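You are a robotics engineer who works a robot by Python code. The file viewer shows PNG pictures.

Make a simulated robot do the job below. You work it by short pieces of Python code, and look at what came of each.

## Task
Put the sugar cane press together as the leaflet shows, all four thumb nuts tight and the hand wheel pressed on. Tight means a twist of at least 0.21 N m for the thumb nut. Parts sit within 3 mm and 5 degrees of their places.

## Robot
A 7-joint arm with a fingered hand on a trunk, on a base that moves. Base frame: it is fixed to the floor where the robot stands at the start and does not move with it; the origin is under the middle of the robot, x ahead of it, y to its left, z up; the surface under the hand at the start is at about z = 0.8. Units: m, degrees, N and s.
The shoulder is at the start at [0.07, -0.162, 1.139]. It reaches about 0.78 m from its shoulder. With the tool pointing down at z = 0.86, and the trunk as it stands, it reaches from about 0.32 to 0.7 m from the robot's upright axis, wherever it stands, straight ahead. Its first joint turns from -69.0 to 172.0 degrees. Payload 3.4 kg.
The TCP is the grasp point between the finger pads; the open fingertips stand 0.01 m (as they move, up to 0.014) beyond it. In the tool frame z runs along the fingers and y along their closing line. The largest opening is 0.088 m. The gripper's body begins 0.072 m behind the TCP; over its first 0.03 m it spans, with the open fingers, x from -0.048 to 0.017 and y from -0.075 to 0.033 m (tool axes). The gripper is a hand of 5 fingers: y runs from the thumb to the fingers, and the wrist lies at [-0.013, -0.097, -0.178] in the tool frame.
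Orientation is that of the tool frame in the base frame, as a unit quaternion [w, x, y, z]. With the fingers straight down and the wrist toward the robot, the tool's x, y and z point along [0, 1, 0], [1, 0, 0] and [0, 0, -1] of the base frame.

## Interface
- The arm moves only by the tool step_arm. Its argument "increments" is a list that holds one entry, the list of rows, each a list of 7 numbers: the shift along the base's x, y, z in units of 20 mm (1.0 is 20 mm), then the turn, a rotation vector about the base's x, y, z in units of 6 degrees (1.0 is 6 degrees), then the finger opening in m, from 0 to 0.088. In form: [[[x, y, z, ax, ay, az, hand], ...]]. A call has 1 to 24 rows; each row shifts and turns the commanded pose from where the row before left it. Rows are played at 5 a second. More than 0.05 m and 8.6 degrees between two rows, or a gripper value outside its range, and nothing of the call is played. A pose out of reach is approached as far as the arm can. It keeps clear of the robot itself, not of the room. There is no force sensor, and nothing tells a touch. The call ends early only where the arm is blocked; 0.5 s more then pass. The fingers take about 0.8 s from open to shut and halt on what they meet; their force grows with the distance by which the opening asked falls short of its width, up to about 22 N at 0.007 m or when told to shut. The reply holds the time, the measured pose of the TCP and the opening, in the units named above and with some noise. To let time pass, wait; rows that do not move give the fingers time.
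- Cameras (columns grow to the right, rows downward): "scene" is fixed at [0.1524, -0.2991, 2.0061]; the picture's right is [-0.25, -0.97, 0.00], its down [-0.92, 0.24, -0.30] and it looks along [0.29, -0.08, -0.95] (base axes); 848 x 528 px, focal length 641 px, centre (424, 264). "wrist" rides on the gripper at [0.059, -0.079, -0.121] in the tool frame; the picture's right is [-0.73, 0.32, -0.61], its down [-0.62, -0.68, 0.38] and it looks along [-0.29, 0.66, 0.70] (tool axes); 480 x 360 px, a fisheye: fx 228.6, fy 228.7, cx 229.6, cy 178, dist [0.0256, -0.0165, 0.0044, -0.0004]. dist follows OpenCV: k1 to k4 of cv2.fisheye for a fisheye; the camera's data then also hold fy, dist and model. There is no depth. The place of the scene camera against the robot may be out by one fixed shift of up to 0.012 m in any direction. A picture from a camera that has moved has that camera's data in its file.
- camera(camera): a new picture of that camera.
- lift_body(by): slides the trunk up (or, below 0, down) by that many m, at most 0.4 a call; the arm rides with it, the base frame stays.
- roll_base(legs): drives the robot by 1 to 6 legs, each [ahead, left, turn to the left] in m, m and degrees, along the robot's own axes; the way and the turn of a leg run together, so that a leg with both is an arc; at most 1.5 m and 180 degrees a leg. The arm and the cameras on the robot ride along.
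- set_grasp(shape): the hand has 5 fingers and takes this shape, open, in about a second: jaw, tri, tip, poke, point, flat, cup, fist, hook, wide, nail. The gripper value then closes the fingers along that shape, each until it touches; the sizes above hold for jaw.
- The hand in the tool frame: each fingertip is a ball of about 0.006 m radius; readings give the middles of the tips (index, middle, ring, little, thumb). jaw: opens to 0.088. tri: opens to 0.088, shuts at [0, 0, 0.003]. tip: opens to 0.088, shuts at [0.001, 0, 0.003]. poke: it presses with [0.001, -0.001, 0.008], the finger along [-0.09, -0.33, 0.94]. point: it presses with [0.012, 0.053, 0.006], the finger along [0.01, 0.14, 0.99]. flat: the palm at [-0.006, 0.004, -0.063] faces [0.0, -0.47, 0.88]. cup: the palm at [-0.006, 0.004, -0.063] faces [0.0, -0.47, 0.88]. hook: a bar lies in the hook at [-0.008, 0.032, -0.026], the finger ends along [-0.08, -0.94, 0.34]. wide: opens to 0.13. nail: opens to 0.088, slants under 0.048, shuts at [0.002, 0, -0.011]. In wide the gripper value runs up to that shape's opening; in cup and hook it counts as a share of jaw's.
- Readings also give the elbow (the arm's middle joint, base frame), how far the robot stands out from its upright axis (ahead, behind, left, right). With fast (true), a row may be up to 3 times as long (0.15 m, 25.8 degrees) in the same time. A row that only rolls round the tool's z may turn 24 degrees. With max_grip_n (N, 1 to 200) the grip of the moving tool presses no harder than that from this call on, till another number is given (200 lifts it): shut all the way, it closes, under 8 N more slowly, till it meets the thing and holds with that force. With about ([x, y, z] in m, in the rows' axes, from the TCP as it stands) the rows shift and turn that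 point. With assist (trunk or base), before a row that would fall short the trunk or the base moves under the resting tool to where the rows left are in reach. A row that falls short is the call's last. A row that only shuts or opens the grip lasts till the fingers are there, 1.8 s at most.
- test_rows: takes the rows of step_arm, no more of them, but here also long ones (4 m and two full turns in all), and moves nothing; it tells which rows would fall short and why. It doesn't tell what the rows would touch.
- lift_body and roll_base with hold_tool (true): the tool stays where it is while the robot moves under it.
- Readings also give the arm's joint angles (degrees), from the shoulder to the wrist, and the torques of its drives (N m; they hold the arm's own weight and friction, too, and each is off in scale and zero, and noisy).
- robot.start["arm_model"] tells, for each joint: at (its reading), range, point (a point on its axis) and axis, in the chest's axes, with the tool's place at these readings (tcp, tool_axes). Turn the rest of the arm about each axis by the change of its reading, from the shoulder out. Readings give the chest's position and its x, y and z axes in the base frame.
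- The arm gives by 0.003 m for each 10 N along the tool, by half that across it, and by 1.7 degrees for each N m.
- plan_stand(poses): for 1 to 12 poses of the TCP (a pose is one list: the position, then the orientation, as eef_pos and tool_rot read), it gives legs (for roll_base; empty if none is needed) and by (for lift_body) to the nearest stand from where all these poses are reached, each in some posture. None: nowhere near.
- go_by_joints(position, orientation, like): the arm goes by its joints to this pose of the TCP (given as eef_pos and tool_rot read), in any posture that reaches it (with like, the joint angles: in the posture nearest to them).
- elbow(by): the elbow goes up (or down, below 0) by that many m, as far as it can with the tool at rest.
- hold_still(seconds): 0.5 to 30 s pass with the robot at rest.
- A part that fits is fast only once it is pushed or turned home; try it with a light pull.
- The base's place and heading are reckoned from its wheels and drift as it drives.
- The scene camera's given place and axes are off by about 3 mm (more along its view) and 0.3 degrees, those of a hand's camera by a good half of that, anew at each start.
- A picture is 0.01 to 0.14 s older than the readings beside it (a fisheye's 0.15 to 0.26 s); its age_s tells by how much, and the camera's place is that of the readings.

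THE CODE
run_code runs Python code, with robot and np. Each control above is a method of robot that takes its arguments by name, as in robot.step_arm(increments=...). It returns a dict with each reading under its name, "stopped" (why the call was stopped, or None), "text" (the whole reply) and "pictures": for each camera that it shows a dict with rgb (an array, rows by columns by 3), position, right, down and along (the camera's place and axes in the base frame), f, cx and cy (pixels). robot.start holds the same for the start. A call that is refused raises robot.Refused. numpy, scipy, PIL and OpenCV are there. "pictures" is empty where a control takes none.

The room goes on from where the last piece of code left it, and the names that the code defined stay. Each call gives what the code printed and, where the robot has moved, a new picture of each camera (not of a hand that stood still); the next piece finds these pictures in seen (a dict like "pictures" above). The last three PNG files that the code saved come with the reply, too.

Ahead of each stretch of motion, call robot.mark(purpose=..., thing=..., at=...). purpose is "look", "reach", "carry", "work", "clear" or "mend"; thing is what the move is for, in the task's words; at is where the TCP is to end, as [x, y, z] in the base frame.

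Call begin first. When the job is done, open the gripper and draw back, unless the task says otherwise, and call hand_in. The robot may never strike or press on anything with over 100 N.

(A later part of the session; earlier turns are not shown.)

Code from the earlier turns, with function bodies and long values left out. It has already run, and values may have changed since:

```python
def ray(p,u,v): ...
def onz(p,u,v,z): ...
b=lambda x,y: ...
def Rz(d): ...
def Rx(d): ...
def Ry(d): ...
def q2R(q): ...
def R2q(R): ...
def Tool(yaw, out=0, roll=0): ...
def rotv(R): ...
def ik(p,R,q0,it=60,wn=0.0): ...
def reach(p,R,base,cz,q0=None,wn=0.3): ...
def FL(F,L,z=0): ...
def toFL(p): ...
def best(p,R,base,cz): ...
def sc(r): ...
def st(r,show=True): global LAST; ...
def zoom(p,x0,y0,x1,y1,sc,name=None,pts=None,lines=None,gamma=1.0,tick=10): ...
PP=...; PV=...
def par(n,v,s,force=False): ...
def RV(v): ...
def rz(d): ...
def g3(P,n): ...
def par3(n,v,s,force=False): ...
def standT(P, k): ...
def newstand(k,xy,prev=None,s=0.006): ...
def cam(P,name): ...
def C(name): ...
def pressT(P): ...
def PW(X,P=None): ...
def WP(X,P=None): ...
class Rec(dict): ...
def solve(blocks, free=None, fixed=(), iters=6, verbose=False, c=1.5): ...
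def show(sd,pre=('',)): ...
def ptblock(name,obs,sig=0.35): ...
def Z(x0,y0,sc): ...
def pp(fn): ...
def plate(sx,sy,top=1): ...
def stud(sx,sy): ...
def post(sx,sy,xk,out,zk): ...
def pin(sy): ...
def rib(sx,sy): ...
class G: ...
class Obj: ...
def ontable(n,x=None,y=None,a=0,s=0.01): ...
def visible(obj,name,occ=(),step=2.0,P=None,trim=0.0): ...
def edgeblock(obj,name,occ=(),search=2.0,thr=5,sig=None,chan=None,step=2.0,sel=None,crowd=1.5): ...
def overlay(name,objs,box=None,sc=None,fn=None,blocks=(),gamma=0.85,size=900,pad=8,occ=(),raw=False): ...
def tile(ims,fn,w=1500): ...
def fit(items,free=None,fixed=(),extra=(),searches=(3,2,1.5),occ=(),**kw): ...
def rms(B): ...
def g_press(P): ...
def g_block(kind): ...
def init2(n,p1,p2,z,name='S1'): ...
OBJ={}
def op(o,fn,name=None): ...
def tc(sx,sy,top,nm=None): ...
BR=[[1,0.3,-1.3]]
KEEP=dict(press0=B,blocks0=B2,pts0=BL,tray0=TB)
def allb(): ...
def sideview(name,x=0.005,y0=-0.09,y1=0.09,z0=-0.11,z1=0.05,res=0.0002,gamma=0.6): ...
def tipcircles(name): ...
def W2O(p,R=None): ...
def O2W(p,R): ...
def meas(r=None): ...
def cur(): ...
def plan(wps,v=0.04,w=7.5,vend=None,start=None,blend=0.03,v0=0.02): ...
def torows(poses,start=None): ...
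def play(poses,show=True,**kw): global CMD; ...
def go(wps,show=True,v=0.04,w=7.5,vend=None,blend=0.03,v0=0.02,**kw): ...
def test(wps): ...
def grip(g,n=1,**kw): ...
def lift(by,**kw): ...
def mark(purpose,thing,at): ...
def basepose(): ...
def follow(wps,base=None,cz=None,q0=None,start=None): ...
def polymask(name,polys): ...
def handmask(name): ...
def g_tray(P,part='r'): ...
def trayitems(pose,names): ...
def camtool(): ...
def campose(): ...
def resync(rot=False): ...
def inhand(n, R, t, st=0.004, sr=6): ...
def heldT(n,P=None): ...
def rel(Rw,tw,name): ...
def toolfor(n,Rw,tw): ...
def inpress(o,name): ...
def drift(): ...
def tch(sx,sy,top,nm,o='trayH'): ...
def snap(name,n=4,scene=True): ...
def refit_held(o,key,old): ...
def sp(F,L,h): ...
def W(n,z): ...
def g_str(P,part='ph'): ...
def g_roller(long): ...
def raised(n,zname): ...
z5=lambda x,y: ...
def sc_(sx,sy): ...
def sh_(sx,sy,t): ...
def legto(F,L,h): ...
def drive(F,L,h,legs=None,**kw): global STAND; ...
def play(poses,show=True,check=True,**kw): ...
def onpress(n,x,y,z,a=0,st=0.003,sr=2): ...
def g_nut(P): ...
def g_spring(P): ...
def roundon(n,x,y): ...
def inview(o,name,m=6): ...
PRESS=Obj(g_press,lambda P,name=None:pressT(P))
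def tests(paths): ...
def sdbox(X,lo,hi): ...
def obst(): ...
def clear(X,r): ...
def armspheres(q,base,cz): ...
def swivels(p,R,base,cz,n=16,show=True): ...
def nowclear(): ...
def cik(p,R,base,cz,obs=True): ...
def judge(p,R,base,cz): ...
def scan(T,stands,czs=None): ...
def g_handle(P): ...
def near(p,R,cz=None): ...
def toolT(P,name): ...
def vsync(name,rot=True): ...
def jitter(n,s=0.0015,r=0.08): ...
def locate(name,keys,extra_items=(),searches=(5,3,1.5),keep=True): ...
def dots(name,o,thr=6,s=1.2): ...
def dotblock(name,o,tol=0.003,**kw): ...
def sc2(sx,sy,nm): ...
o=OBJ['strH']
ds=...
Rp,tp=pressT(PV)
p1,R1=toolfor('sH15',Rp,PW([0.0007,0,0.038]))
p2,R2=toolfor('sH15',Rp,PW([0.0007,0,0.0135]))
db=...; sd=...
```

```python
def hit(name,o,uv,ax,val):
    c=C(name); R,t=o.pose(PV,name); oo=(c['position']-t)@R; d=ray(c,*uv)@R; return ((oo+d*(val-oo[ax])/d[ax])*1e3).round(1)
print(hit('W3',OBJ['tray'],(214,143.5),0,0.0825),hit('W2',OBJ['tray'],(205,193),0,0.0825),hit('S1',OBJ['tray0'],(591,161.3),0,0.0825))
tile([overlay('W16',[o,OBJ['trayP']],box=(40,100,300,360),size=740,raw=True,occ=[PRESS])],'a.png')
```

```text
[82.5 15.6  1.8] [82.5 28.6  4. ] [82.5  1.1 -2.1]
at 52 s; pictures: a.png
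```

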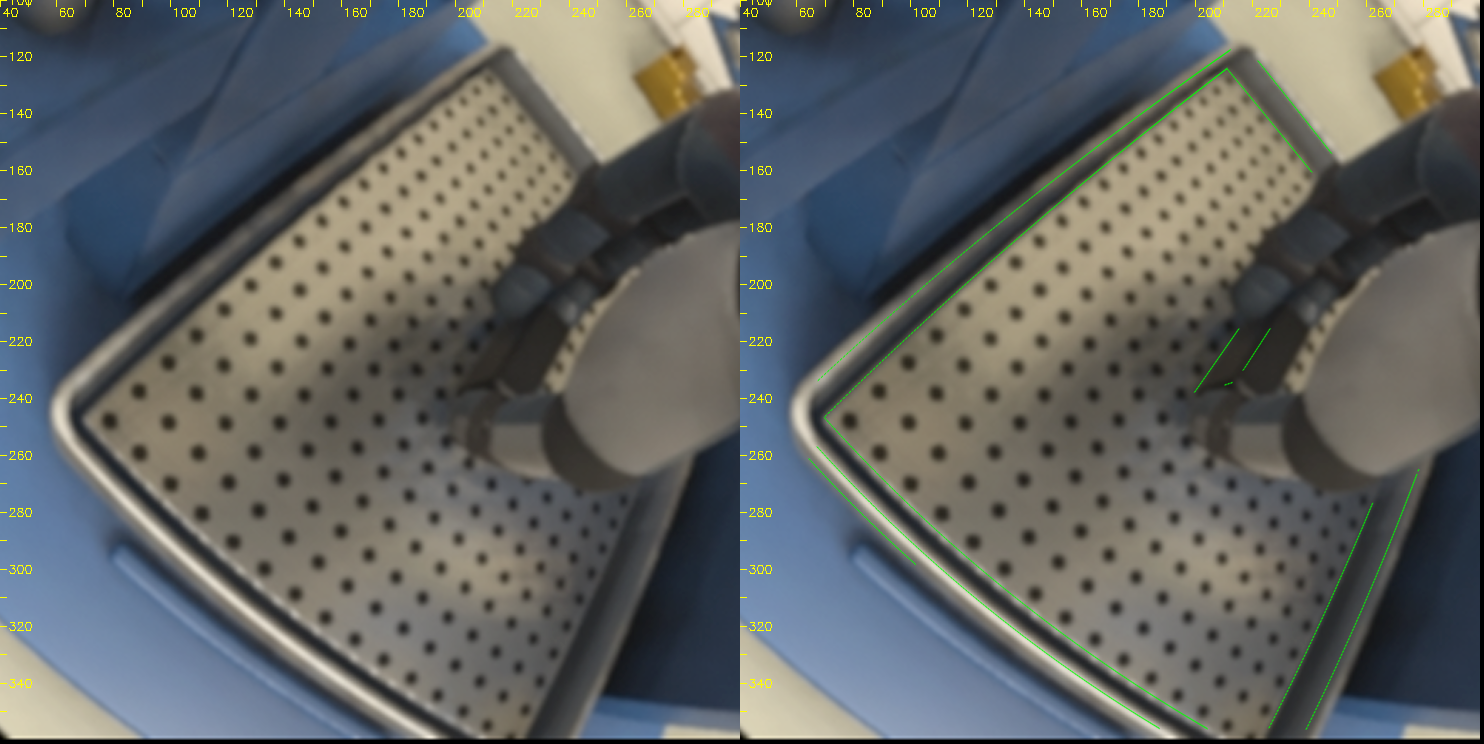

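```python
Rb,tb=OBJ['lB'].pose(PV); yb=PV['lB_a']-90; GR=Tool(yb); Gp=tb+[0,0,0.011]
for cz in(1.1,1.15,1.2,1.23): print(cz,judge(Gp,GR,basepose(),cz),judge(Gp,Tool(yb,0,8),basepose(),cz))
p,R=cur(); up=PW([0,0,0.27]); 
wps=[(p+[0,0,0.004],R,0.042),(p+[0,0,0.05],R,0.042),(up,R,0.046),(Gp+[-0.1,-0.03,0.265],Tool(yb+15),0.048),(Gp+[0,0,0.28],GR,0.048)]
follow([w_[:2] for w_ in wps]); tests([wps])
```

```text
1.1 (13, 90, 90) (14, 87, 87)
1.15 (18, 90, 90) (19, 87, 87)
1.2 None (25, 87, 87)
1.23 None (29, 87, 87)
[-24  25  66  46  77 -42 -75] err 0.0 0.0 margin 39 j 6 elb [ 0.192 -0.088  1.158]
[-29  22  69  63  68 -48 -60] err 0.0 0.0 margin 33 j 6 elb [ 0.16  -0.083  1.159]
[-45  23  79  96  66 -66 -30] err 0.0 0.0 margin 15 j 6 elb [ 0.103 -0.118  1.212]
[ 43   2  62  89 -45 -73  11] err 0.0 0.0 margin 8 j 6 elb [0.432 0.148 1.191]
[ 65  11  69  45 -82 -63  50] err 0.0 0.0 margin 18 j 6 elb [0.503 0.125 1.29 ]
19 every row is in reach
at 52 s; pictures: scene, wrist
```

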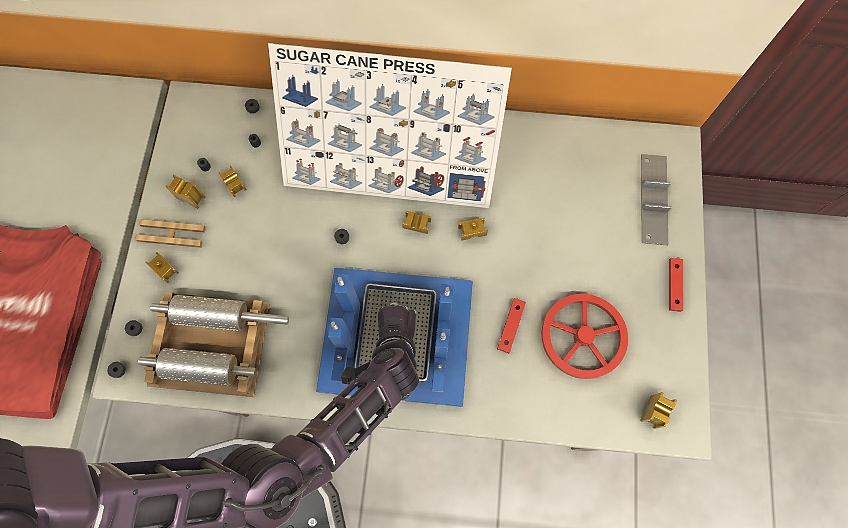

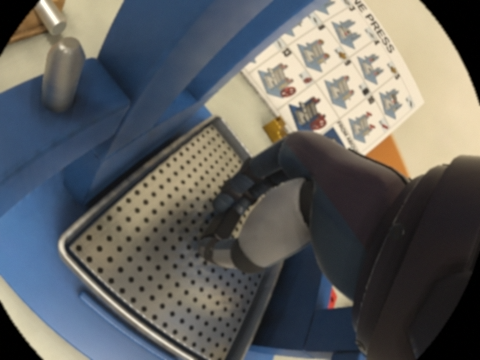

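```python
mark('clear','strainer',up)
ps=[(CMD[0]+[0,0,0.001],CMD[1],0.042)]*2
ps+=plan([(p+[0,0,0.05],R,0.042),(up,R,0.046)],start=ps[-1],v0=0.008,vend=0.03)
play(ps)
mark('reach','lower bearing block',Gp)
go([(Gp+[-0.12,-0.05,0.275],Tool(yb+18),0.048),(Gp+[0,0,0.30],GR,0.048)])
lift(-0.245); print(nowclear())
snap('17')
o=OBJ['strP']=Obj(g_str,onpress('sP',0.001,0.001,0.017))
ds=dotblock('S17',o,s=0.9,thr=10); sd=solve([ds],free=['sP_'],fixed=['sP_tz','sP_rx','sP_ry']); show(sd); rms([ds])
OCC=[]
B=locate('W17',['press','nA','nB','sA','sB','lB','lA','tA'])
tile([overlay('W17',[OBJ['lB']],size=500,raw=True),overlay('S17',[o,OBJ['trayP']],size=400,blocks=[ds])],'a.png')
```

```text
t 54.1 stop None pos [0.4011, -0.3089, 1.075] q [0.03, 0.767, 0.641, -0.009] w 0.0451 
  j [-51.8, 24.3, 75.3, 97.8, 69.1, -59.9, -25.6] tau [-5.43, 5.77, 5.21, 2.1, 0.18, 0.5, -0.01] elb [0.0911, -0.1361, 1.2342] base [0.0899, 0.2094, 23.6] cz 1.4077
  rows 9 err mm [4.2 1.7 3. ] deg [ 0.02 -0.01 -0.14]
t 57.6 stop None pos [0.794, -0.0634, 1.1156] q [-0.001, 0.986, 0.168, -0.002] w 0.0473 
  j [74.5, 51.7, -86.5, 48.4, 50.9, -80.2, 98.3] tau [12.2, 2.52, 4.14, -0.7, -0.49, -0.15, -0.02] elb [0.5003, -0.0335, 1.3516] base [0.0899, 0.2094, 23.6] cz 1.4088
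  rows 14 err mm [ 5.2 -0.2  2.6] deg [ 0.07  0.25 -0.06]
t 61.4 stop None pos [0.7938, -0.0633, 0.8704] q [-0.001, 0.986, 0.168, -0.003] w 0.0473 
  j [76.0, 51.7, -89.6, 48.2, 52.9, -79.5, 98.7] tau [11.96, 2.17, 3.82, -0.78, -0.53, -0.04, 0.01] elb [0.5009, -0.0318, 1.1131] base [0.0899, 0.2094, 23.6] cz 1.1635
  cmd-meas mm [ 5.  -0.1  2.4]
151
sP_rz=-0.14(0.07)  sP_tx=1.1(0.1)  sP_ty=1.4(0.1)
S17:236/0.20
W17tx=1.5(0.2)  W17ty=-0.8(0.2)  W17tz=-1.7(0.4)
  rot [ 0.06 -0.09 -0.02] W17:23/1.15 W17:15/1.07 W17:72/0.28 W17:48/0.31 W17:87/0.58
at 61 s; pictures: scene, wrist, a.png
```

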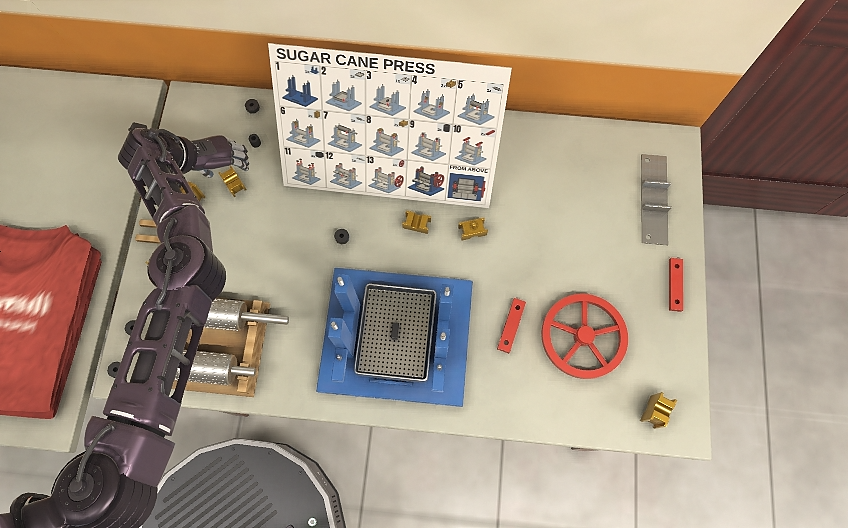

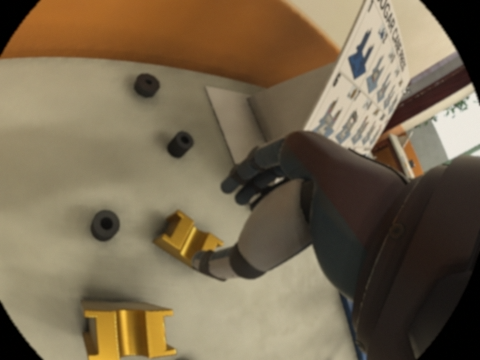

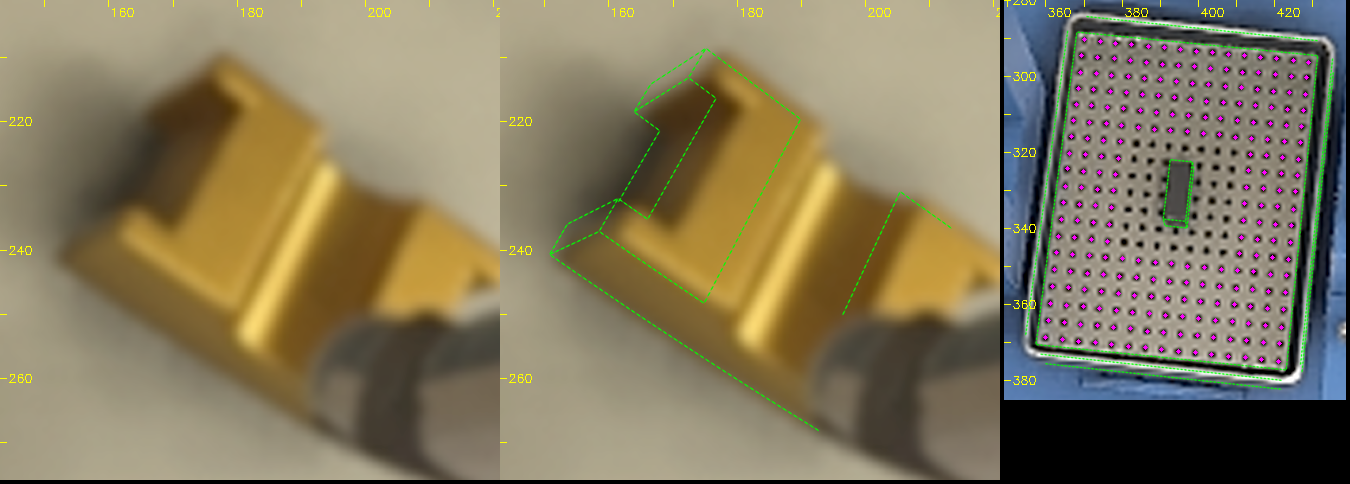

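```python
del KEEP['blocks0']
for k in list(KEEP):
    KEEP[k]=[f for f in KEEP[k] if not(hasattr(f,'obj') and any(f.obj is OBJ[b_] for b_ in('lA','lB','tA','tB','mL','mR')))]
PV['b_ti']=0.0115; PV['b_hl']=0.022; PV['b_ht']=0.02; PV['b_hm']=0.054
sd=solve(allb(),iters=2)
B=locate('W17',['nB','sA','sB'])
WK=dict(thr=4,step=1.5,crowd=1.0); SK=dict(chan=BR,thr=8,step=1.0,sil=True)
items=[(OBJ['lB'],'W17',WK),(OBJ['mL'],'W17',WK),(OBJ['tB'],'W11',WK),(OBJ['tB'],'W12',WK),(OBJ['tB'],'W10',WK)]+[(OBJ[k],n,SK) for k,ns in dict(lA=['S1','W1'],tA=['S1','W1'],lB=['S1','W0'],mL=['S1','W0'],tB=['S1','W0'],mR=['S0']).items() for n in ns]
sd,B=fit(items,free=['lA','lB','tA','tB','mL','mR'],searches=(4,3))
sd,B=fit(items,extra=allb(),searches=(2.5,1.5,1.2)); show(sd,('b_','lB','mL','W17','tab','wc')); rms(B); KEEP['blocks1']=B
tile([overlay(it[1],[it[0]],size=480,blocks=B,gamma=0.7) for it in items[:4]]+[overlay('S1',[OBJ['lB']],size=300,blocks=B)],'a.png')
```

```text
W17tx=0.3(0.3)  W17ty=-0.6(0.3)  W17tz=-1.3(0.4)
  rot [0.   0.   0.01] W17:16/1.22 W17:72/0.14 W17:51/0.33
W17rx=-0.02(0.07)  W17ry=-0.05(0.07)  W17rz=0.02(0.07)  W17tx=0.7(1.1)  W17ty=-0.5(1.1)  W17tz=-1.8(0.6)  b_hl=23.4(0.4)  b_hm=55.6(0.5)  b_hp=13.2(0.5)  b_ht=23.7(0.3)  b_l=25.6(0.1)  b_li=19.7(0.1)  b_r=8.7(0.1)  b_rp=3.8(0.3)  b_t=14.5(0.1)  b_ti=10.5(0.1)  lB_a=19.49(0.35)  lB_x=787.0(1.3)  lB_y=-62.2(1.3)  mL_a=48.63(0.35)  mL_x=779.3(1.3)  mL_y=27.4(1.4)  tab=801.7(1.8)  wc_rx=0.06(0.07)  wc_ry=-0.15(0.05)  wc_rz=-0.02(0.06)  wc_tx=-0.1(1.2)  wc_ty=-0.1(0.9)  wc_tz=0.4(1.3)
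W17:120/0.61 W17:193/0.52 W11:88/0.61 W12:111/0.34 W10:75/0.61 S1:74/0.27 W1:51/0.91 S1:67/0.24 W1:59/0.64 S1:100/0.31 W0:41/0.31 S1:89/0.20 W0:53/0.52 S1:107/0.30 W0:44/0.61 S0:84/0.15
at 61 s; pictures: a.png
```

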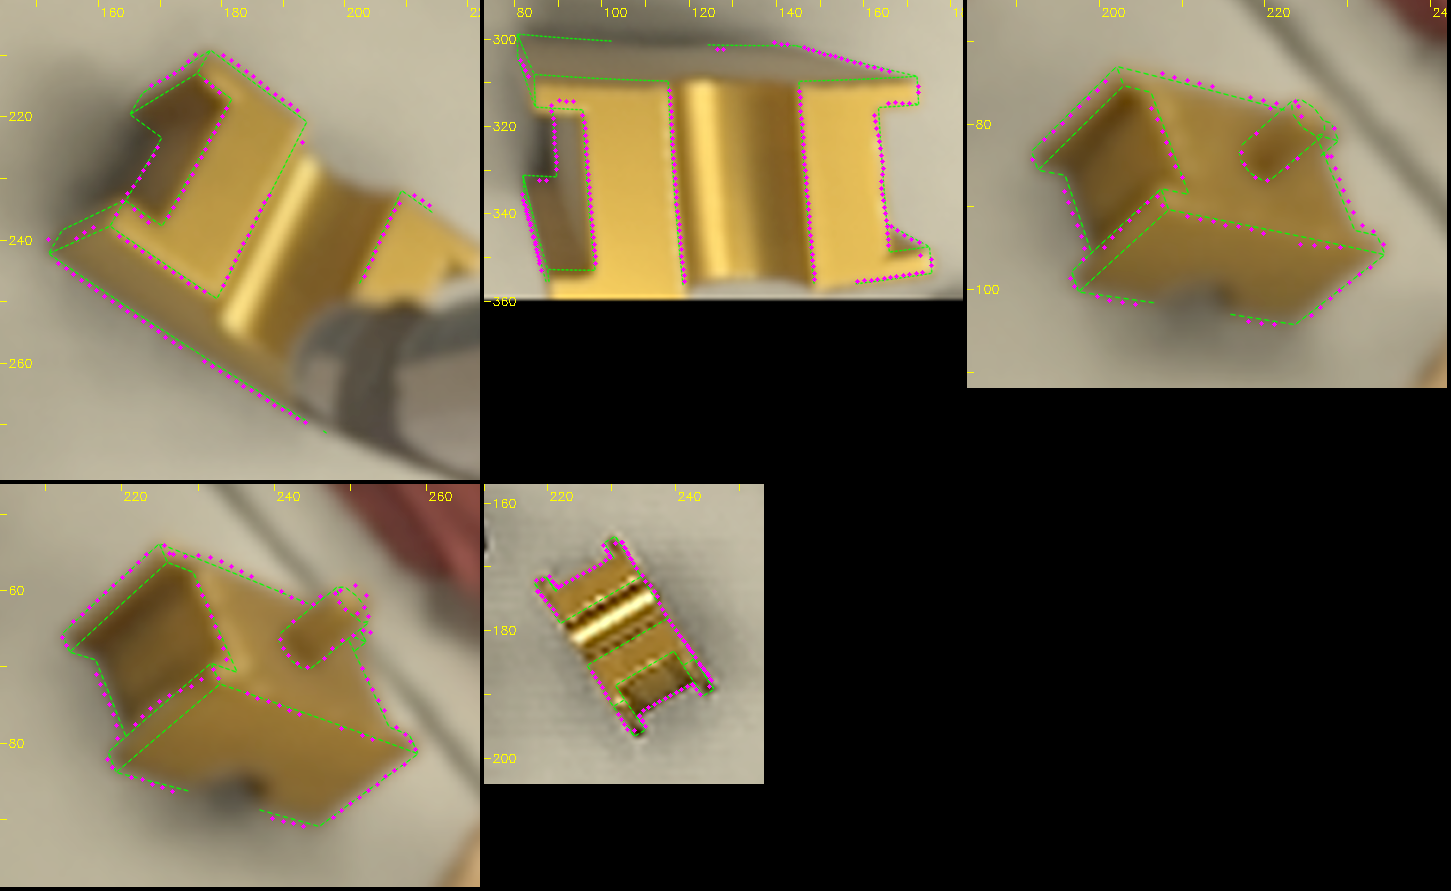

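```python
vsync('W17')
Rb,tb=OBJ['lB'].pose(PV); yb=PV['lB_a']-90; GR=Tool(yb); Gp=tb+[0,0,0.013]+GR@[0.001,0,0]
mark('reach','lower bearing block',Gp)
go([(Gp+[0,0,0.028],GR,0.046),(Gp,GR,0.046)],v=0.02,vend=0.008,blend=0.01)
snap('18',scene=False)
locate('W18',['nB','sA','sB'],[(OBJ['lB'],'W18',WK),(OBJ['mL'],'W18',WK)],searches=(4,2.5,1.5))
R,t=toolT(PV,'W18'); print('tool-goal',((t-Gp)*1e3).round(1))
overlay('W18',[OBJ['lB']],size=450,raw=True,fn='a.png');
```

```text
vsync mm [4.3 0.2 1. ] deg [-0.02  0.18 -0.01]
t 63.4 stop None pos [0.7839, -0.063, 0.8146] q [0.0, 0.985, 0.17, 0.001] w 0.046 
  j [70.9, 49.1, -93.7, 44.5, 54.8, -72.2, 102.9] tau [12.03, 3.59, 3.68, -1.1, -0.55, -0.12, -0.05] elb [0.497, -0.0216, 1.0896] base [0.0899, 0.2094, 23.6] cz 1.1632
  rows 4 err mm [-3.8 -0.3 -0.1] deg [ 0.02 -0.11 -0.05]
W18tx=0.3(0.1)  W18ty=0.3(0.1)  W18tz=-1.8(0.1)
  rot [ 0.05 -0.18  0.01] W18:14/0.83 W18:107/0.37 W18:74/0.38 W18:104/0.99 W18:242/0.91
tool-goal [-2.6 -0.1 -1.2]
at 63 s; pictures: scene, wrist, a.png
```

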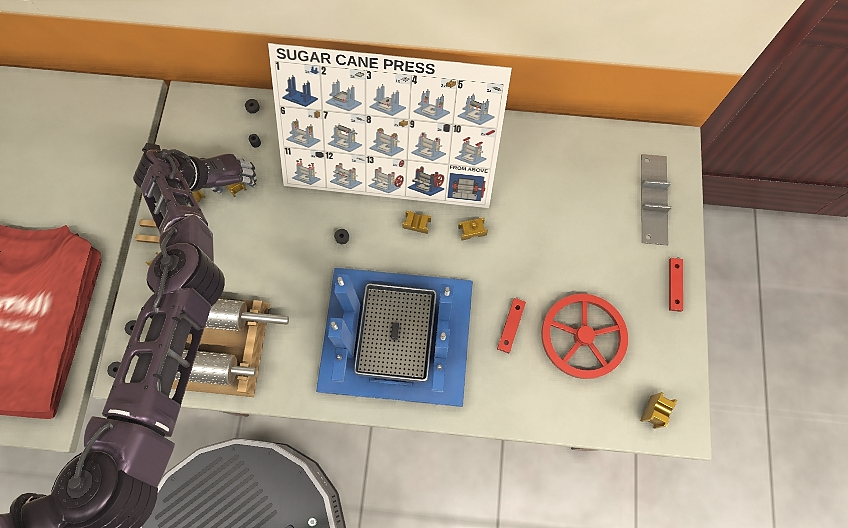

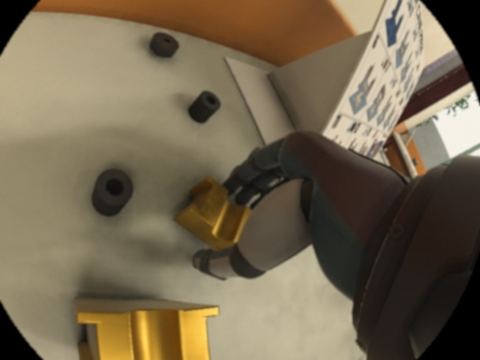

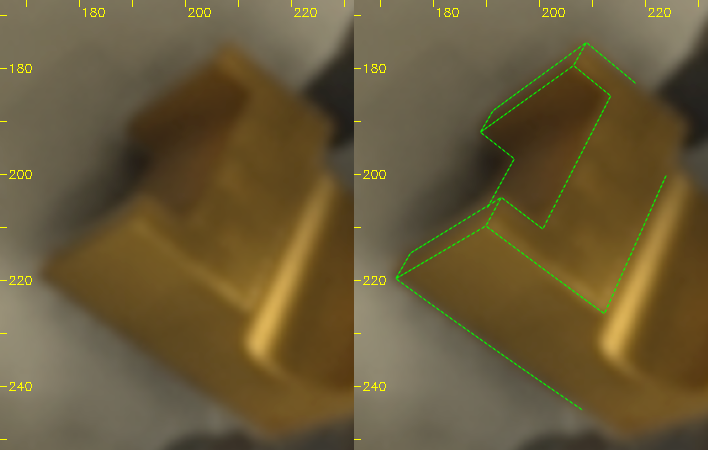

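```python
vsync('W18')
Rb,tb=OBJ['lB'].pose(PV); Ro,to=rel(Rb,tb,'W18'); print(to)
grip(0.023); print(LAST['fingertips'])
mark('carry','lower bearing block',PW([0,0.085,0.18]))
lift(0.2)
snap('19'); print(LAST['fingertips'])
to[1]=0
H=OBJ['lBH']=Obj(g_block('l'),inhand('h19',Ro,to,0.002,5))
def fit_held(H,key,names,searches=(6,4,2.5,1.5),**kw):
    sd,B=fit([(H,n,(dict(chan=BR,thr=6,step=1.0,sil=True) if n[0]=='S' else WK)) for n in names],free=[key],searches=searches,**kw); show(sd); rms(B); return B
B=fit_held(H,'h19',['W19']); print(heldT('h19')[1],inpress(H,'W19'))
overlay('W19',[H],size=600,raw=True,fn='a.png',blocks=B,pad=22,gamma=0.7);
```

```text
vsync mm [-2.6 -0.1 -1.2] deg [-0.12 -0.11 -0.23]
[0.0015 0.0007 0.0118]
t 64.7 stop None pos [0.7843, -0.0633, 0.8143] q [0.001, 0.985, 0.17, 0.001] w 0.0247 
  j [70.9, 49.0, -93.7, 44.3, 54.8, -72.1, 102.8] tau [12.52, 3.23, 3.5, -0.94, -0.5, -0.06, -0.03] elb [0.497, -0.0216, 1.0896] base [0.0899, 0.2094, 23.6] cz 1.1632
  rows 1 err mm [-0.8 -0.5  0.9] deg [ 0.03 -0.02  0.18]
[[0.0047, 0.0181, 0.0043], [-0.0097, 0.0181, 0.0028], [-0.0243, 0.0172, 0.0011], [-0.0359, 0.0149, -0.0103], [0.001, -0.0188, 0.0024]]
t 67.7 stop None pos [0.7854, -0.0626, 1.014] q [0.0, 0.986, 0.169, 0.001] w 0.0216 
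  j [71.8, 49.2, -95.5, 44.9, 55.9, -72.1, 103.3] tau [12.74, 3.65, 3.51, -0.96, -0.55, -0.17, -0.01] elb [0.4982, -0.026, 1.2888] base [0.0899, 0.2094, 23.6] cz 1.3608
  cmd-meas mm [0.3 0.2 0.6]
[[0.005, 0.0174, 0.003], [-0.0097, 0.0173, 0.0046], [-0.0234, 0.0178, -0.0002], [-0.0363, 0.019, -0.0099], [0.0, -0.0182, 0.0035]]
h19_rx=2.79(1.15)  h19_ry=0.30(1.69)  h19_rz=0.30(1.55)  h19_tx=-0.3(0.8)  h19_ty=-0.8(0.9)  h19_tz=-0.7(1.4)
W19:52/0.69
[0.0012 0.0008 0.0124] (array([281. , 367.2, 199.8]), array([ 2.6,  1.2, 40.3]))
at 68 s; pictures: scene, wrist, a.png
```

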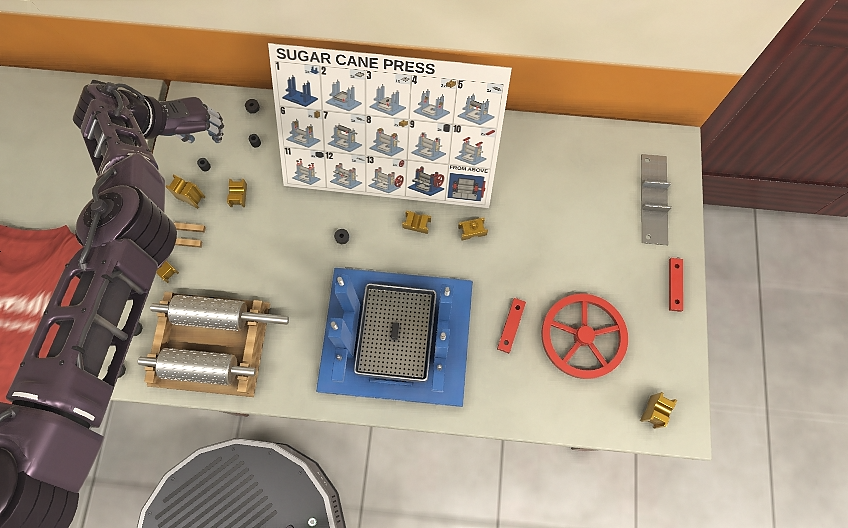

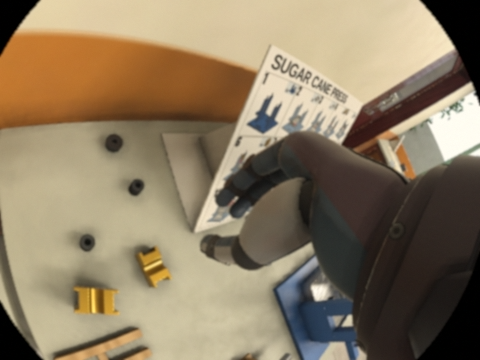

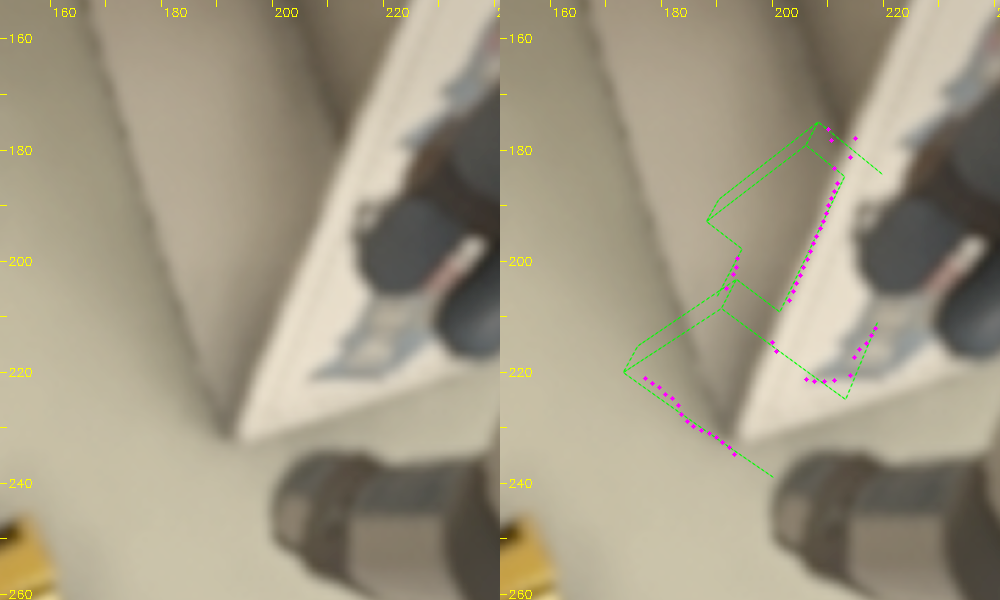

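```python
mark('mend','lower bearing block',Gp)
r=st(robot.set_grasp(shape='tri')); CMD[2]=0.088; print(r['fingertips'])
snap('20')
OBJ['lB0']=OBJ['lB']
OBJ['lB']=Obj(g_block('l'),init2('lB1',(236,201),(236.5,181),0.022,'S20'))
locate('W20',['press','nB','sA','sB'],[(OBJ['mL'],'W20',WK)])
sd,B=fit([(OBJ['lB'],'S20',SK),(OBJ['lB'],'W20',WK)],free=['lB1'],searches=(4,3,2,1.5)); show(sd); rms(B)
tile([overlay(n,[OBJ['lB']],size=380,blocks=B) for n in('S20','W20')]+[zoom(W20,170,120,340,320,3.2,lines=tipcircles('W20'),gamma=0.6)],'a.png')
```

```text
t 68.6 stop None pos [0.785, -0.0626, 1.0148] q [0.0, 0.986, 0.169, 0.001] w 0.0816 
  j [71.9, 49.2, -95.5, 44.7, 55.9, -72.0, 103.1] tau [12.55, 3.37, 3.51, -0.81, -0.57, -0.14, 0.01] elb [0.4986, -0.026, 1.2874] base [0.0899, 0.2094, 23.6] cz 1.3609
[[0.0074, 0.0485, 0.0018], [-0.0079, 0.0488, 0.0033], [-0.0208, -0.0068, -0.0425], [-0.0298, -0.0081, -0.0468], [0.0001, -0.0492, 0.0016]]
W20tx=0.4(0.4)  W20ty=0.1(0.4)  W20tz=-1.4(0.4)
  rot [ 0.01 -0.04  0.05] W20:171/0.43 W20:48/1.37 W20:34/0.30 W20:60/0.35 W20:77/0.41
lB1_a=-14.46(0.45)  lB1_x=759.4(0.2)  lB1_y=-66.6(0.2)
S20:75/0.31 W20:101/0.47
at 73 s; pictures: scene, wrist, a.png
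```

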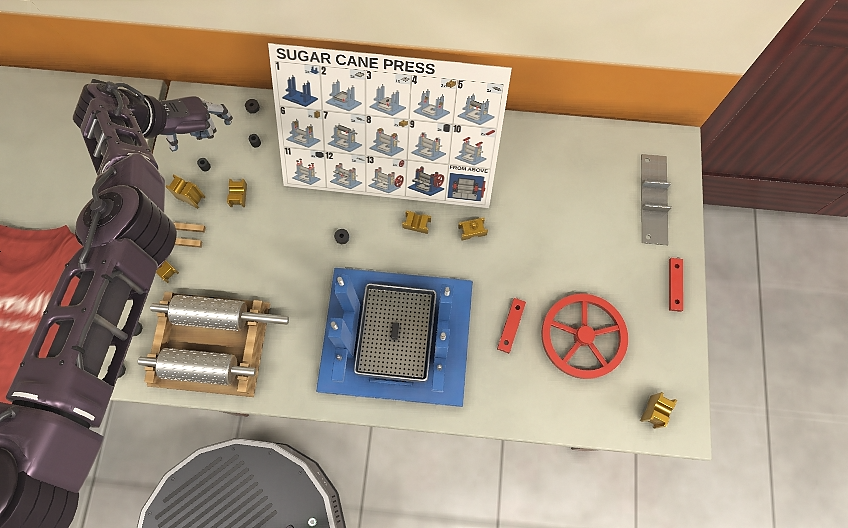

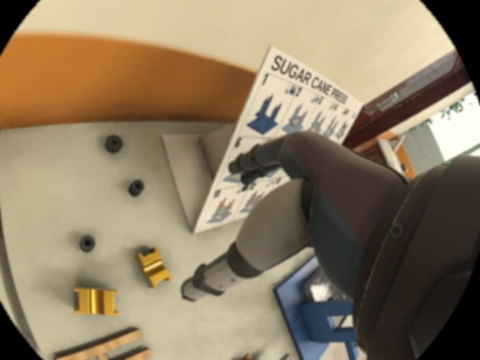

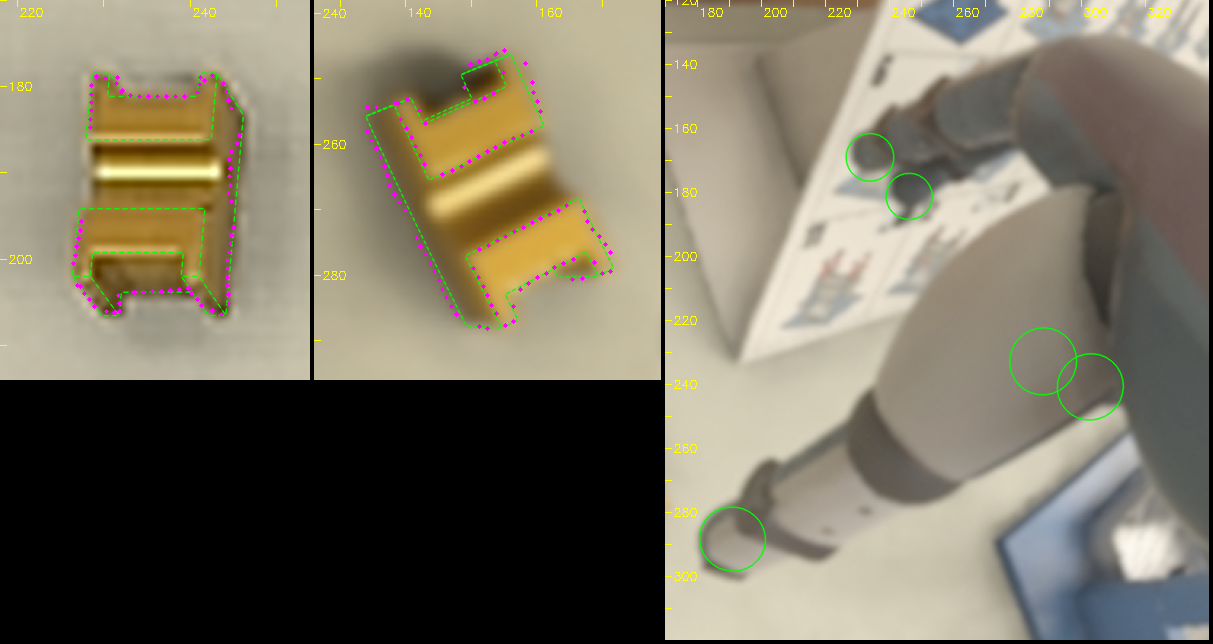

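```python
Rb,tb=OBJ['lB'].pose(PV); yb=PV['lB1_a']-90
T=dict(lB=(tb+[0,0,0.013],Tool(yb)),lBup=(tb+[0,0,0.06],Tool(yb)),lB2=(tb+[0,0,0.013],Tool(yb+180,0,-8)),insLm=(PW([0,0.085,0.2]),Tool(-110)),insLmh=(PW([0,0.085,0.27]),Tool(-110)),insL=(PW([0,0.085,0.2]),Tool(70)))
scan(T,[(0.013,0.233,24),(0.02,0.3,24),(0.02,0.36,24),(0.02,0.33,40),(0.02,0.4,35),(0.02,0.45,24),(0.02,0.15,40)])
```

```text
(0.013, 0.233, 24) lB:m0 c92/92 z1.10 | lBup:m0 c138/138 z1.15 | lB2:m8 c88/92 z1.05 | insLm:m16 c56/56 z1.25 | insLmh:m18 c120/120 z1.30 | insL:m17 c56/56 z1.35
(0.02, 0.3, 24) lB:m6 c92/92 z1.00 | lBup:m6 c138/138 z1.20 | lB2:m1 c92/92 z1.05 | insLm:m22 c56/56 z1.30 | insLmh:m22 c120/120 z1.35 | insL:m6 c56/56 z1.35
(0.02, 0.36, 24) lB:m10 c92/92 z1.00 | lBup:m10 c138/138 z1.05 | lB2:-- | insLm:m28 c56/56 z1.30 | insLmh:m25 c120/120 z1.35 | insL:--
(0.02, 0.33, 40) lB:m20 c92/92 z1.00 | lBup:m20 c138/138 z1.05 | lB2:-- | insLm:m28 c56/56 z1.25 | insLmh:m25 c120/120 z1.30 | insL:--
(0.02, 0.4, 35) lB:m21 c92/92 z1.00 | lBup:m21 c138/138 z1.05 | lB2:-- | insLm:m28 c56/56 z1.20 | insLmh:m25 c120/120 z1.25 | insL:--
(0.02, 0.45, 24) lB:m14 c92/92 z1.00 | lBup:m15 c138/138 z1.00 | lB2:-- | insLm:m28 c56/56 z1.25 | insLmh:m25 c120/120 z1.30 | insL:--
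(0.02, 0.15, 40) lB:m3 c92/92 z1.00 | lBup:m3 c138/138 z1.05 | lB2:m19 c46/59 z1.10 | insLm:m10 c56/56 z1.25 | insLmh:m12 c120/120 z1.30 | insL:m12 c56/56 z1.20
at 73 s; pictures: none, as the robot has not moved
```

```python
tile([zoom(S20,0,380,260,528,4),zoom(W9,0,160,130,360,3.5),zoom(W10,0,0,200,110,4)],'a.png',1600)
print(toFL(onz(C('S1'),72,451,0.8)),toFL(onz(C('S1'),93,397,0.8)))
```

```text
[0.2124 0.406  0.8   ] [0.31   0.3924 0.8   ]
at 73 s; pictures: a.png
```

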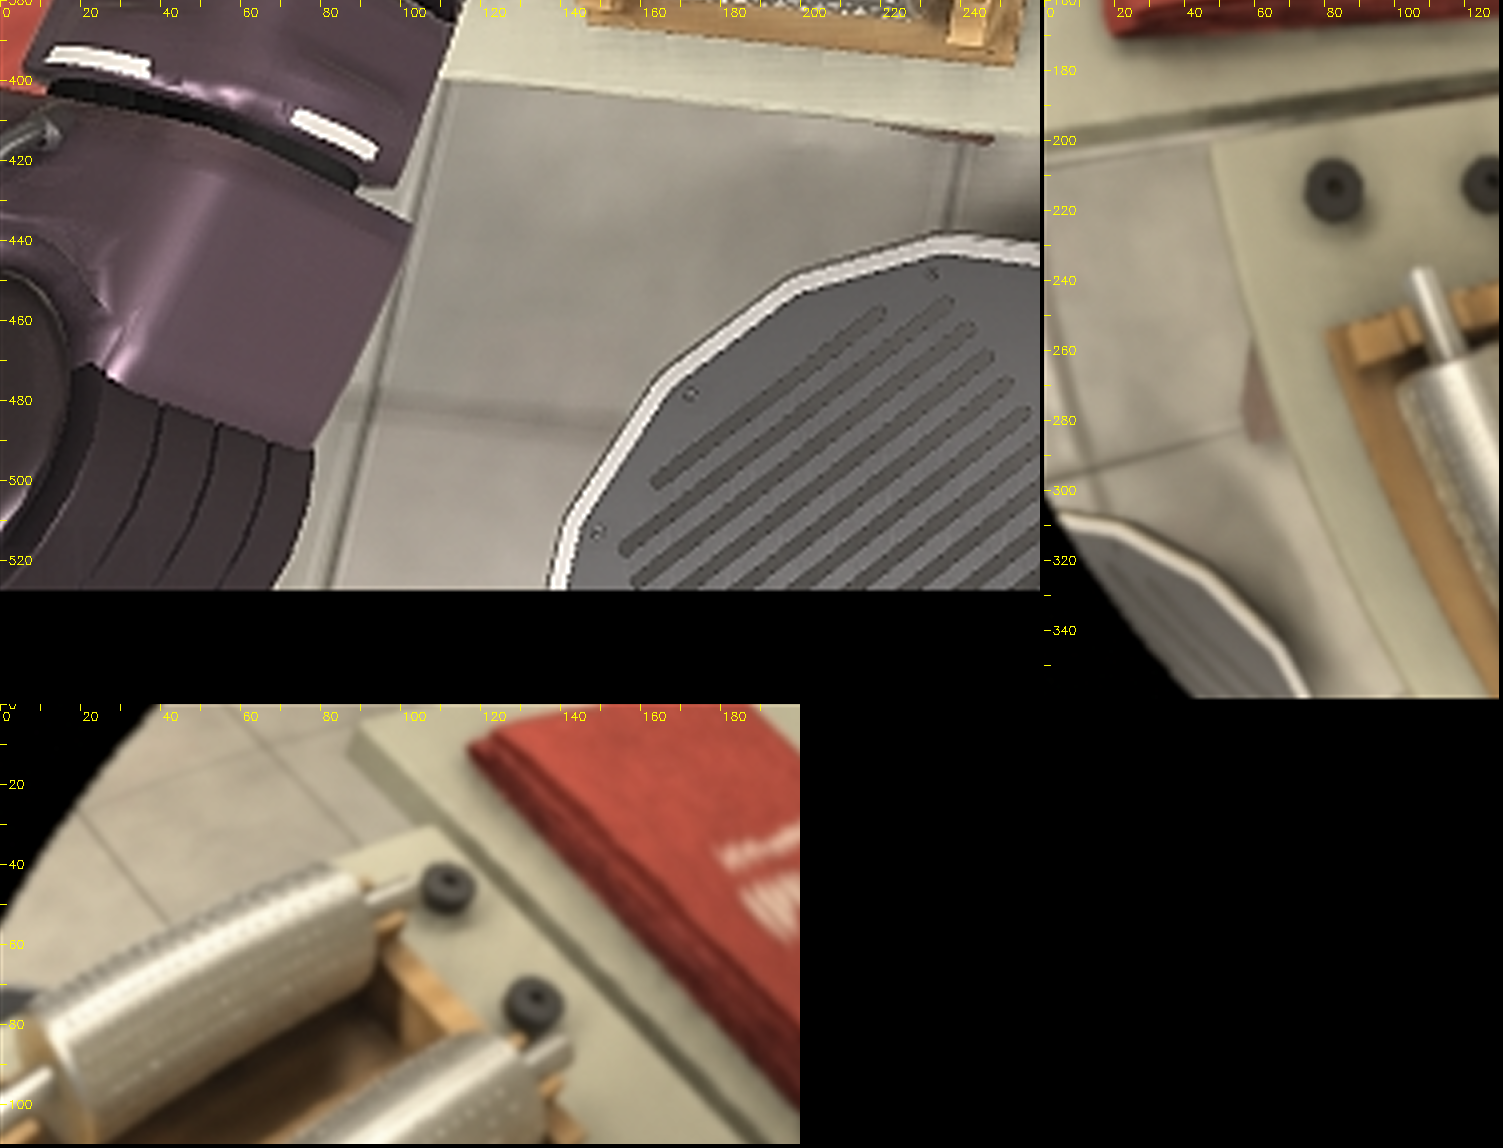

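```python
T=dict(lB=(tb+[0,0,0.013],Tool(yb)),lBo=(tb+[0,0,0.013],Tool(yb,0,6)),insLm=(PW([0,0.085,0.2]),Tool(-110)),insLmh=(PW([0,0.085,0.27]),Tool(-110)))
scan(T,[(0.02,L,h) for L in(0.233,0.27) for h in(40,50,60,70)])
```

```text
(0.02, 0.233, 40) lB:m12 c92/92 z1.00 | lBo:m15 c90/90 z1.00 | insLm:m16 c56/56 z1.30 | insLmh:m18 c120/120 z1.40
(0.02, 0.233, 50) lB:m18 c92/92 z1.00 | lBo:m23 c90/90 z1.05 | insLm:m25 c56/56 z1.25 | insLmh:m30 c120/120 z1.35
(0.02, 0.233, 60) lB:m23 c92/92 z1.05 | lBo:m25 c90/90 z1.00 | insLm:m30 c56/56 z1.25 | insLmh:m30 c120/120 z1.35
(0.02, 0.233, 70) lB:m24 c92/92 z1.15 | lBo:m27 c90/90 z1.00 | insLm:m32 c56/56 z1.40 | insLmh:m12 c120/120 z1.45
(0.02, 0.27, 40) lB:m14 c92/92 z1.00 | lBo:m20 c90/90 z1.25 | insLm:m28 c56/56 z1.30 | insLmh:m25 c120/120 z1.35
(0.02, 0.27, 50) lB:m21 c92/92 z1.05 | lBo:m27 c90/90 z1.05 | insLm:m31 c56/56 z1.25 | insLmh:m27 c120/120 z1.30
(0.02, 0.27, 60) lB:m27 c92/92 z1.10 | lBo:m26 c90/90 z1.00 | insLm:m28 c56/56 z1.30 | insLmh:m19 c120/120 z1.35
(0.02, 0.27, 70) lB:m25 c92/92 z1.10 | lBo:m28 c90/90 z1.00 | insLm:m25 c56/56 z1.45 | insLmh:m19 c120/120 z1.45
at 73 s; pictures: none, as the robot has not moved
```

```python
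GR=Tool(yb); Gp=tb+[0,0,0.0125]+GR@[0.005,0,0]
mark('mend','lower bearing block',Gp)
vsync('W20')
drive(0.015,0.245,55,hold_tool=True)
go([(Gp+[0,0,0.2],GR,0.048)])
lift(-0.15); print(nowclear())
snap('21')
locate('W21',['nB','sA','sB'],[(OBJ['lB'],'W21',WK),(OBJ['mL'],'W21',WK)],searches=(8,5,3,1.5))
R,t=toolT(PV,'W21'); print('tool-goal',((t-Gp)*1e3).round(1))
overlay('W21',[OBJ['lB'],OBJ['mL'],OBJ['sA'],OBJ['sB'],OBJ['nB']],box=(20,100,260,360),size=700,fn='a.png');
```

```text
vsync mm [ 0.6  0.1 -0.6] deg [-0.06 -0.01  0.1 ]
t 78.7 stop None pos [0.7861, -0.0599, 1.014] q [-0.002, 0.985, 0.172, 0.002] w 0.0813 
  j [50.8, 93.6, -100.3, 60.9, 74.5, -53.7, 111.1] tau [2.13, 9.52, 3.15, -2.83, -0.46, -0.23, -0.03] elb [0.5289, 0.0144, 1.3522] base [0.1004, 0.2236, 55.3] cz 1.3608
resync mm [0.9 3.4 0.8] deg [0.44 0.07 0.3 ]
base F,L [0.017 0.247 0.   ] 55.2
t 81.4 stop None pos [0.7631, -0.068, 1.0146] q [0.0, 0.992, -0.124, 0.001] w 0.0428 
  j [49.8, 85.6, -98.2, 43.8, 89.8, -72.5, 123.3] tau [3.16, 9.45, 2.18, -2.94, -0.54, -0.34, -0.05] elb [0.5446, 0.0464, 1.323] base [0.1004, 0.2236, 55.3] cz 1.3597
  rows 5 err mm [-0.9  0.8  0.4] deg [-0.01 -0.11  0.07]
t 83.8 stop None pos [0.7623, -0.0676, 0.8657] q [0.001, 0.993, -0.122, 0.001] w 0.0472 
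  j [51.2, 85.5, -100.1, 43.7, 90.2, -72.2, 123.2] tau [2.76, 9.24, 2.04, -2.86, -0.4, -0.2, -0.06] elb [0.544, 0.0444, 1.1755] base [0.1004, 0.2236, 55.3] cz 1.2126
  cmd-meas mm [-1.7  1.2  1.5]
147
W21tx=-0.0(1.5)  W21ty=-0.1(1.5)  W21tz=-0.9(0.2)  st4a=-0.29(0.10)  st4x=0.4(1.5)  st4y=1.0(1.8)
  rot [-0.02  0.01 -0.02] W21:16/0.90 W21:51/0.08 W21:66/0.46 W21:128/0.62 W21:81/0.23
tool-goal [-1.9 -2.6 49.6]
at 84 s; pictures: scene, wrist, a.png
```

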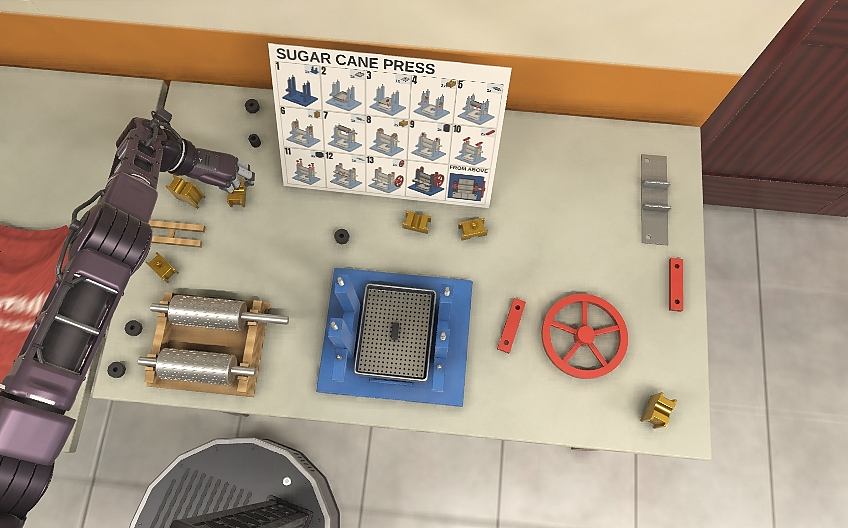

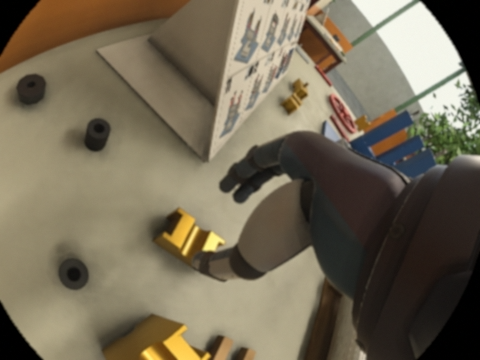

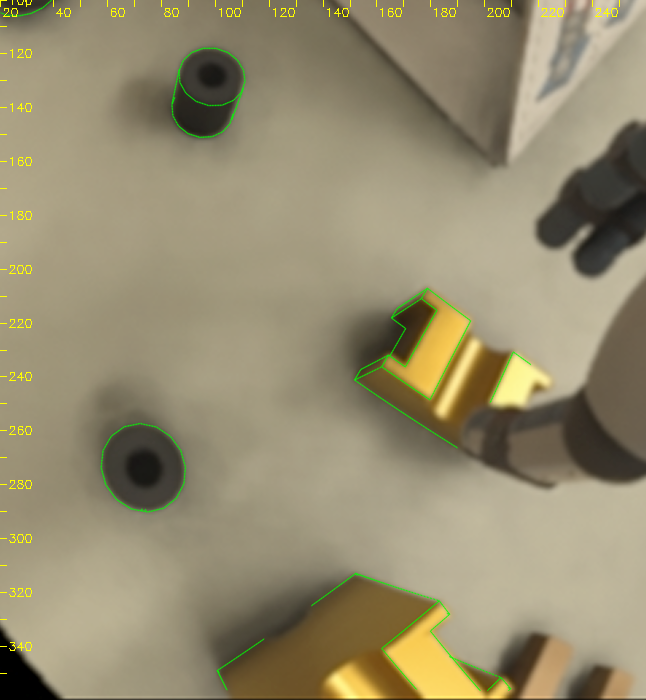

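```python
vsync('W21')
go([(Gp+[0,0,0.028],GR,0.046),(Gp,GR,0.046)],v=0.02,vend=0.008,blend=0.01)
snap('22',scene=False)
locate('W22',['sA','sB'],[(OBJ['lB'],'W22',WK),(OBJ['mL'],'W22',WK)],searches=(5,3,1.5))
R,t=toolT(PV,'W22'); print('tool-goal',((t-Gp)*1e3).round(1))
Rb,tb=OBJ['lB'].pose(PV); Ro,to=rel(Rb,tb,'W22'); print(to)
assert np.abs(t-Gp).max()<0.004
vsync('W22')
grip(0.021); print(LAST['fingertips'])
snap('23',scene=False)
mark('carry','lower bearing block',PW([0,0.085,0.2]))
go([(cur()[0]+[0,0,0.03],None)],v=0.012,v0=0.005); print(LAST['fingertips'])
snap('24',scene=False)
to[1]=0; ims=[]
for n in('23','24'):
    H=Obj(g_block('l'),inhand('h'+n,Ro,to,0.002,5)); B=fit_held(H,'h'+n,['W'+n]); ims.append(overlay('W'+n,[H],size=500,box=(160,160,260,265),gamma=0.6))
tile(ims,'a.png')
```

```text
vsync mm [-0.6  0.6 -0.4] deg [-0.13 -0.17  0.22]
t 85.2 stop None pos [0.7671, -0.0647, 0.8149] q [-0.001, 0.992, -0.124, -0.001] w 0.0462 
  j [39.3, 70.3, -99.1, 18.7, 103.3, -68.0, 112.2] tau [4.71, 11.42, 0.76, -3.19, -0.59, -0.2, 0.04] elb [0.5489, 0.0954, 1.1069] base [0.1004, 0.2236, 55.3] cz 1.2127
  rows 4 err mm [1.8 0.8 0.7] deg [ 0.13  0.1  -0.07]
W22tx=0.5(0.2)  W22ty=1.4(0.1)  W22tz=-1.4(0.1)
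  rot [ 0.05 -0.   -0.05] W22:77/0.18 W22:83/0.48 W22:71/0.94 W22:66/0.36
tool-goal [ 2.9  1.5 -0.2]
[-0.0075  0.0022  0.0123]
vsync mm [ 2.9  1.5 -0.2] deg [ 0.11 -0.01 -0.06]
t 86.5 stop None pos [0.7672, -0.0645, 0.8147] q [0.0, 0.992, -0.124, -0.001] w 0.0237 
  j [39.3, 70.3, -99.1, 18.7, 103.2, -68.0, 112.3] tau [4.26, 11.92, 0.89, -3.67, -0.51, -0.28, -0.03] elb [0.5489, 0.0954, 1.1069] base [0.1004, 0.2236, 55.3] cz 1.2127
  rows 1 err mm [-1.1 -0.5  0.7] deg [-0.1   0.12 -0.01]
[[0.0081, 0.0177, 0.003], [-0.0071, 0.0192, 0.0027], [-0.0216, -0.0068, -0.0512], [-0.0297, -0.0054, -0.0558], [0.0, -0.0179, 0.0011]]
t 88.3 stop None pos [0.7667, -0.0651, 0.8464] q [-0.001, 0.992, -0.124, -0.001] w 0.0241 
  j [47.2, 80.7, -99.7, 36.6, 94.2, -70.3, 120.6] tau [4.22, 10.68, 2.0, -3.38, -0.76, -0.43, 0.03] elb [0.5484, 0.0628, 1.1581] base [0.1004, 0.2236, 55.3] cz 1.211
  rows 3 err mm [-1.6 -1.1  2.4] deg [ 0.02  0.11 -0.01]
[[0.0069, 0.0181, 0.0039], [-0.0071, 0.0192, 0.0027], [-0.0211, -0.004, -0.055], [-0.0308, -0.004, -0.0584], [0.0002, -0.019, 0.0021]]
h23_rx=1.43(1.35)  h23_ry=-1.94(1.21)  h23_rz=0.35(0.88)  h23_tx=0.9(0.6)  h23_ty=-0.3(1.1)  h23_tz=0.5(1.5)
W23:55/0.44
h24_rx=2.97(0.64)  h24_ry=-6.60(0.76)  h24_rz=0.93(0.67)  h24_tx=1.9(0.4)  h24_ty=1.1(0.7)  h24_tz=-0.2(1.2)
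W24:68/0.27
at 88 s; pictures: scene, wrist, a.png
```

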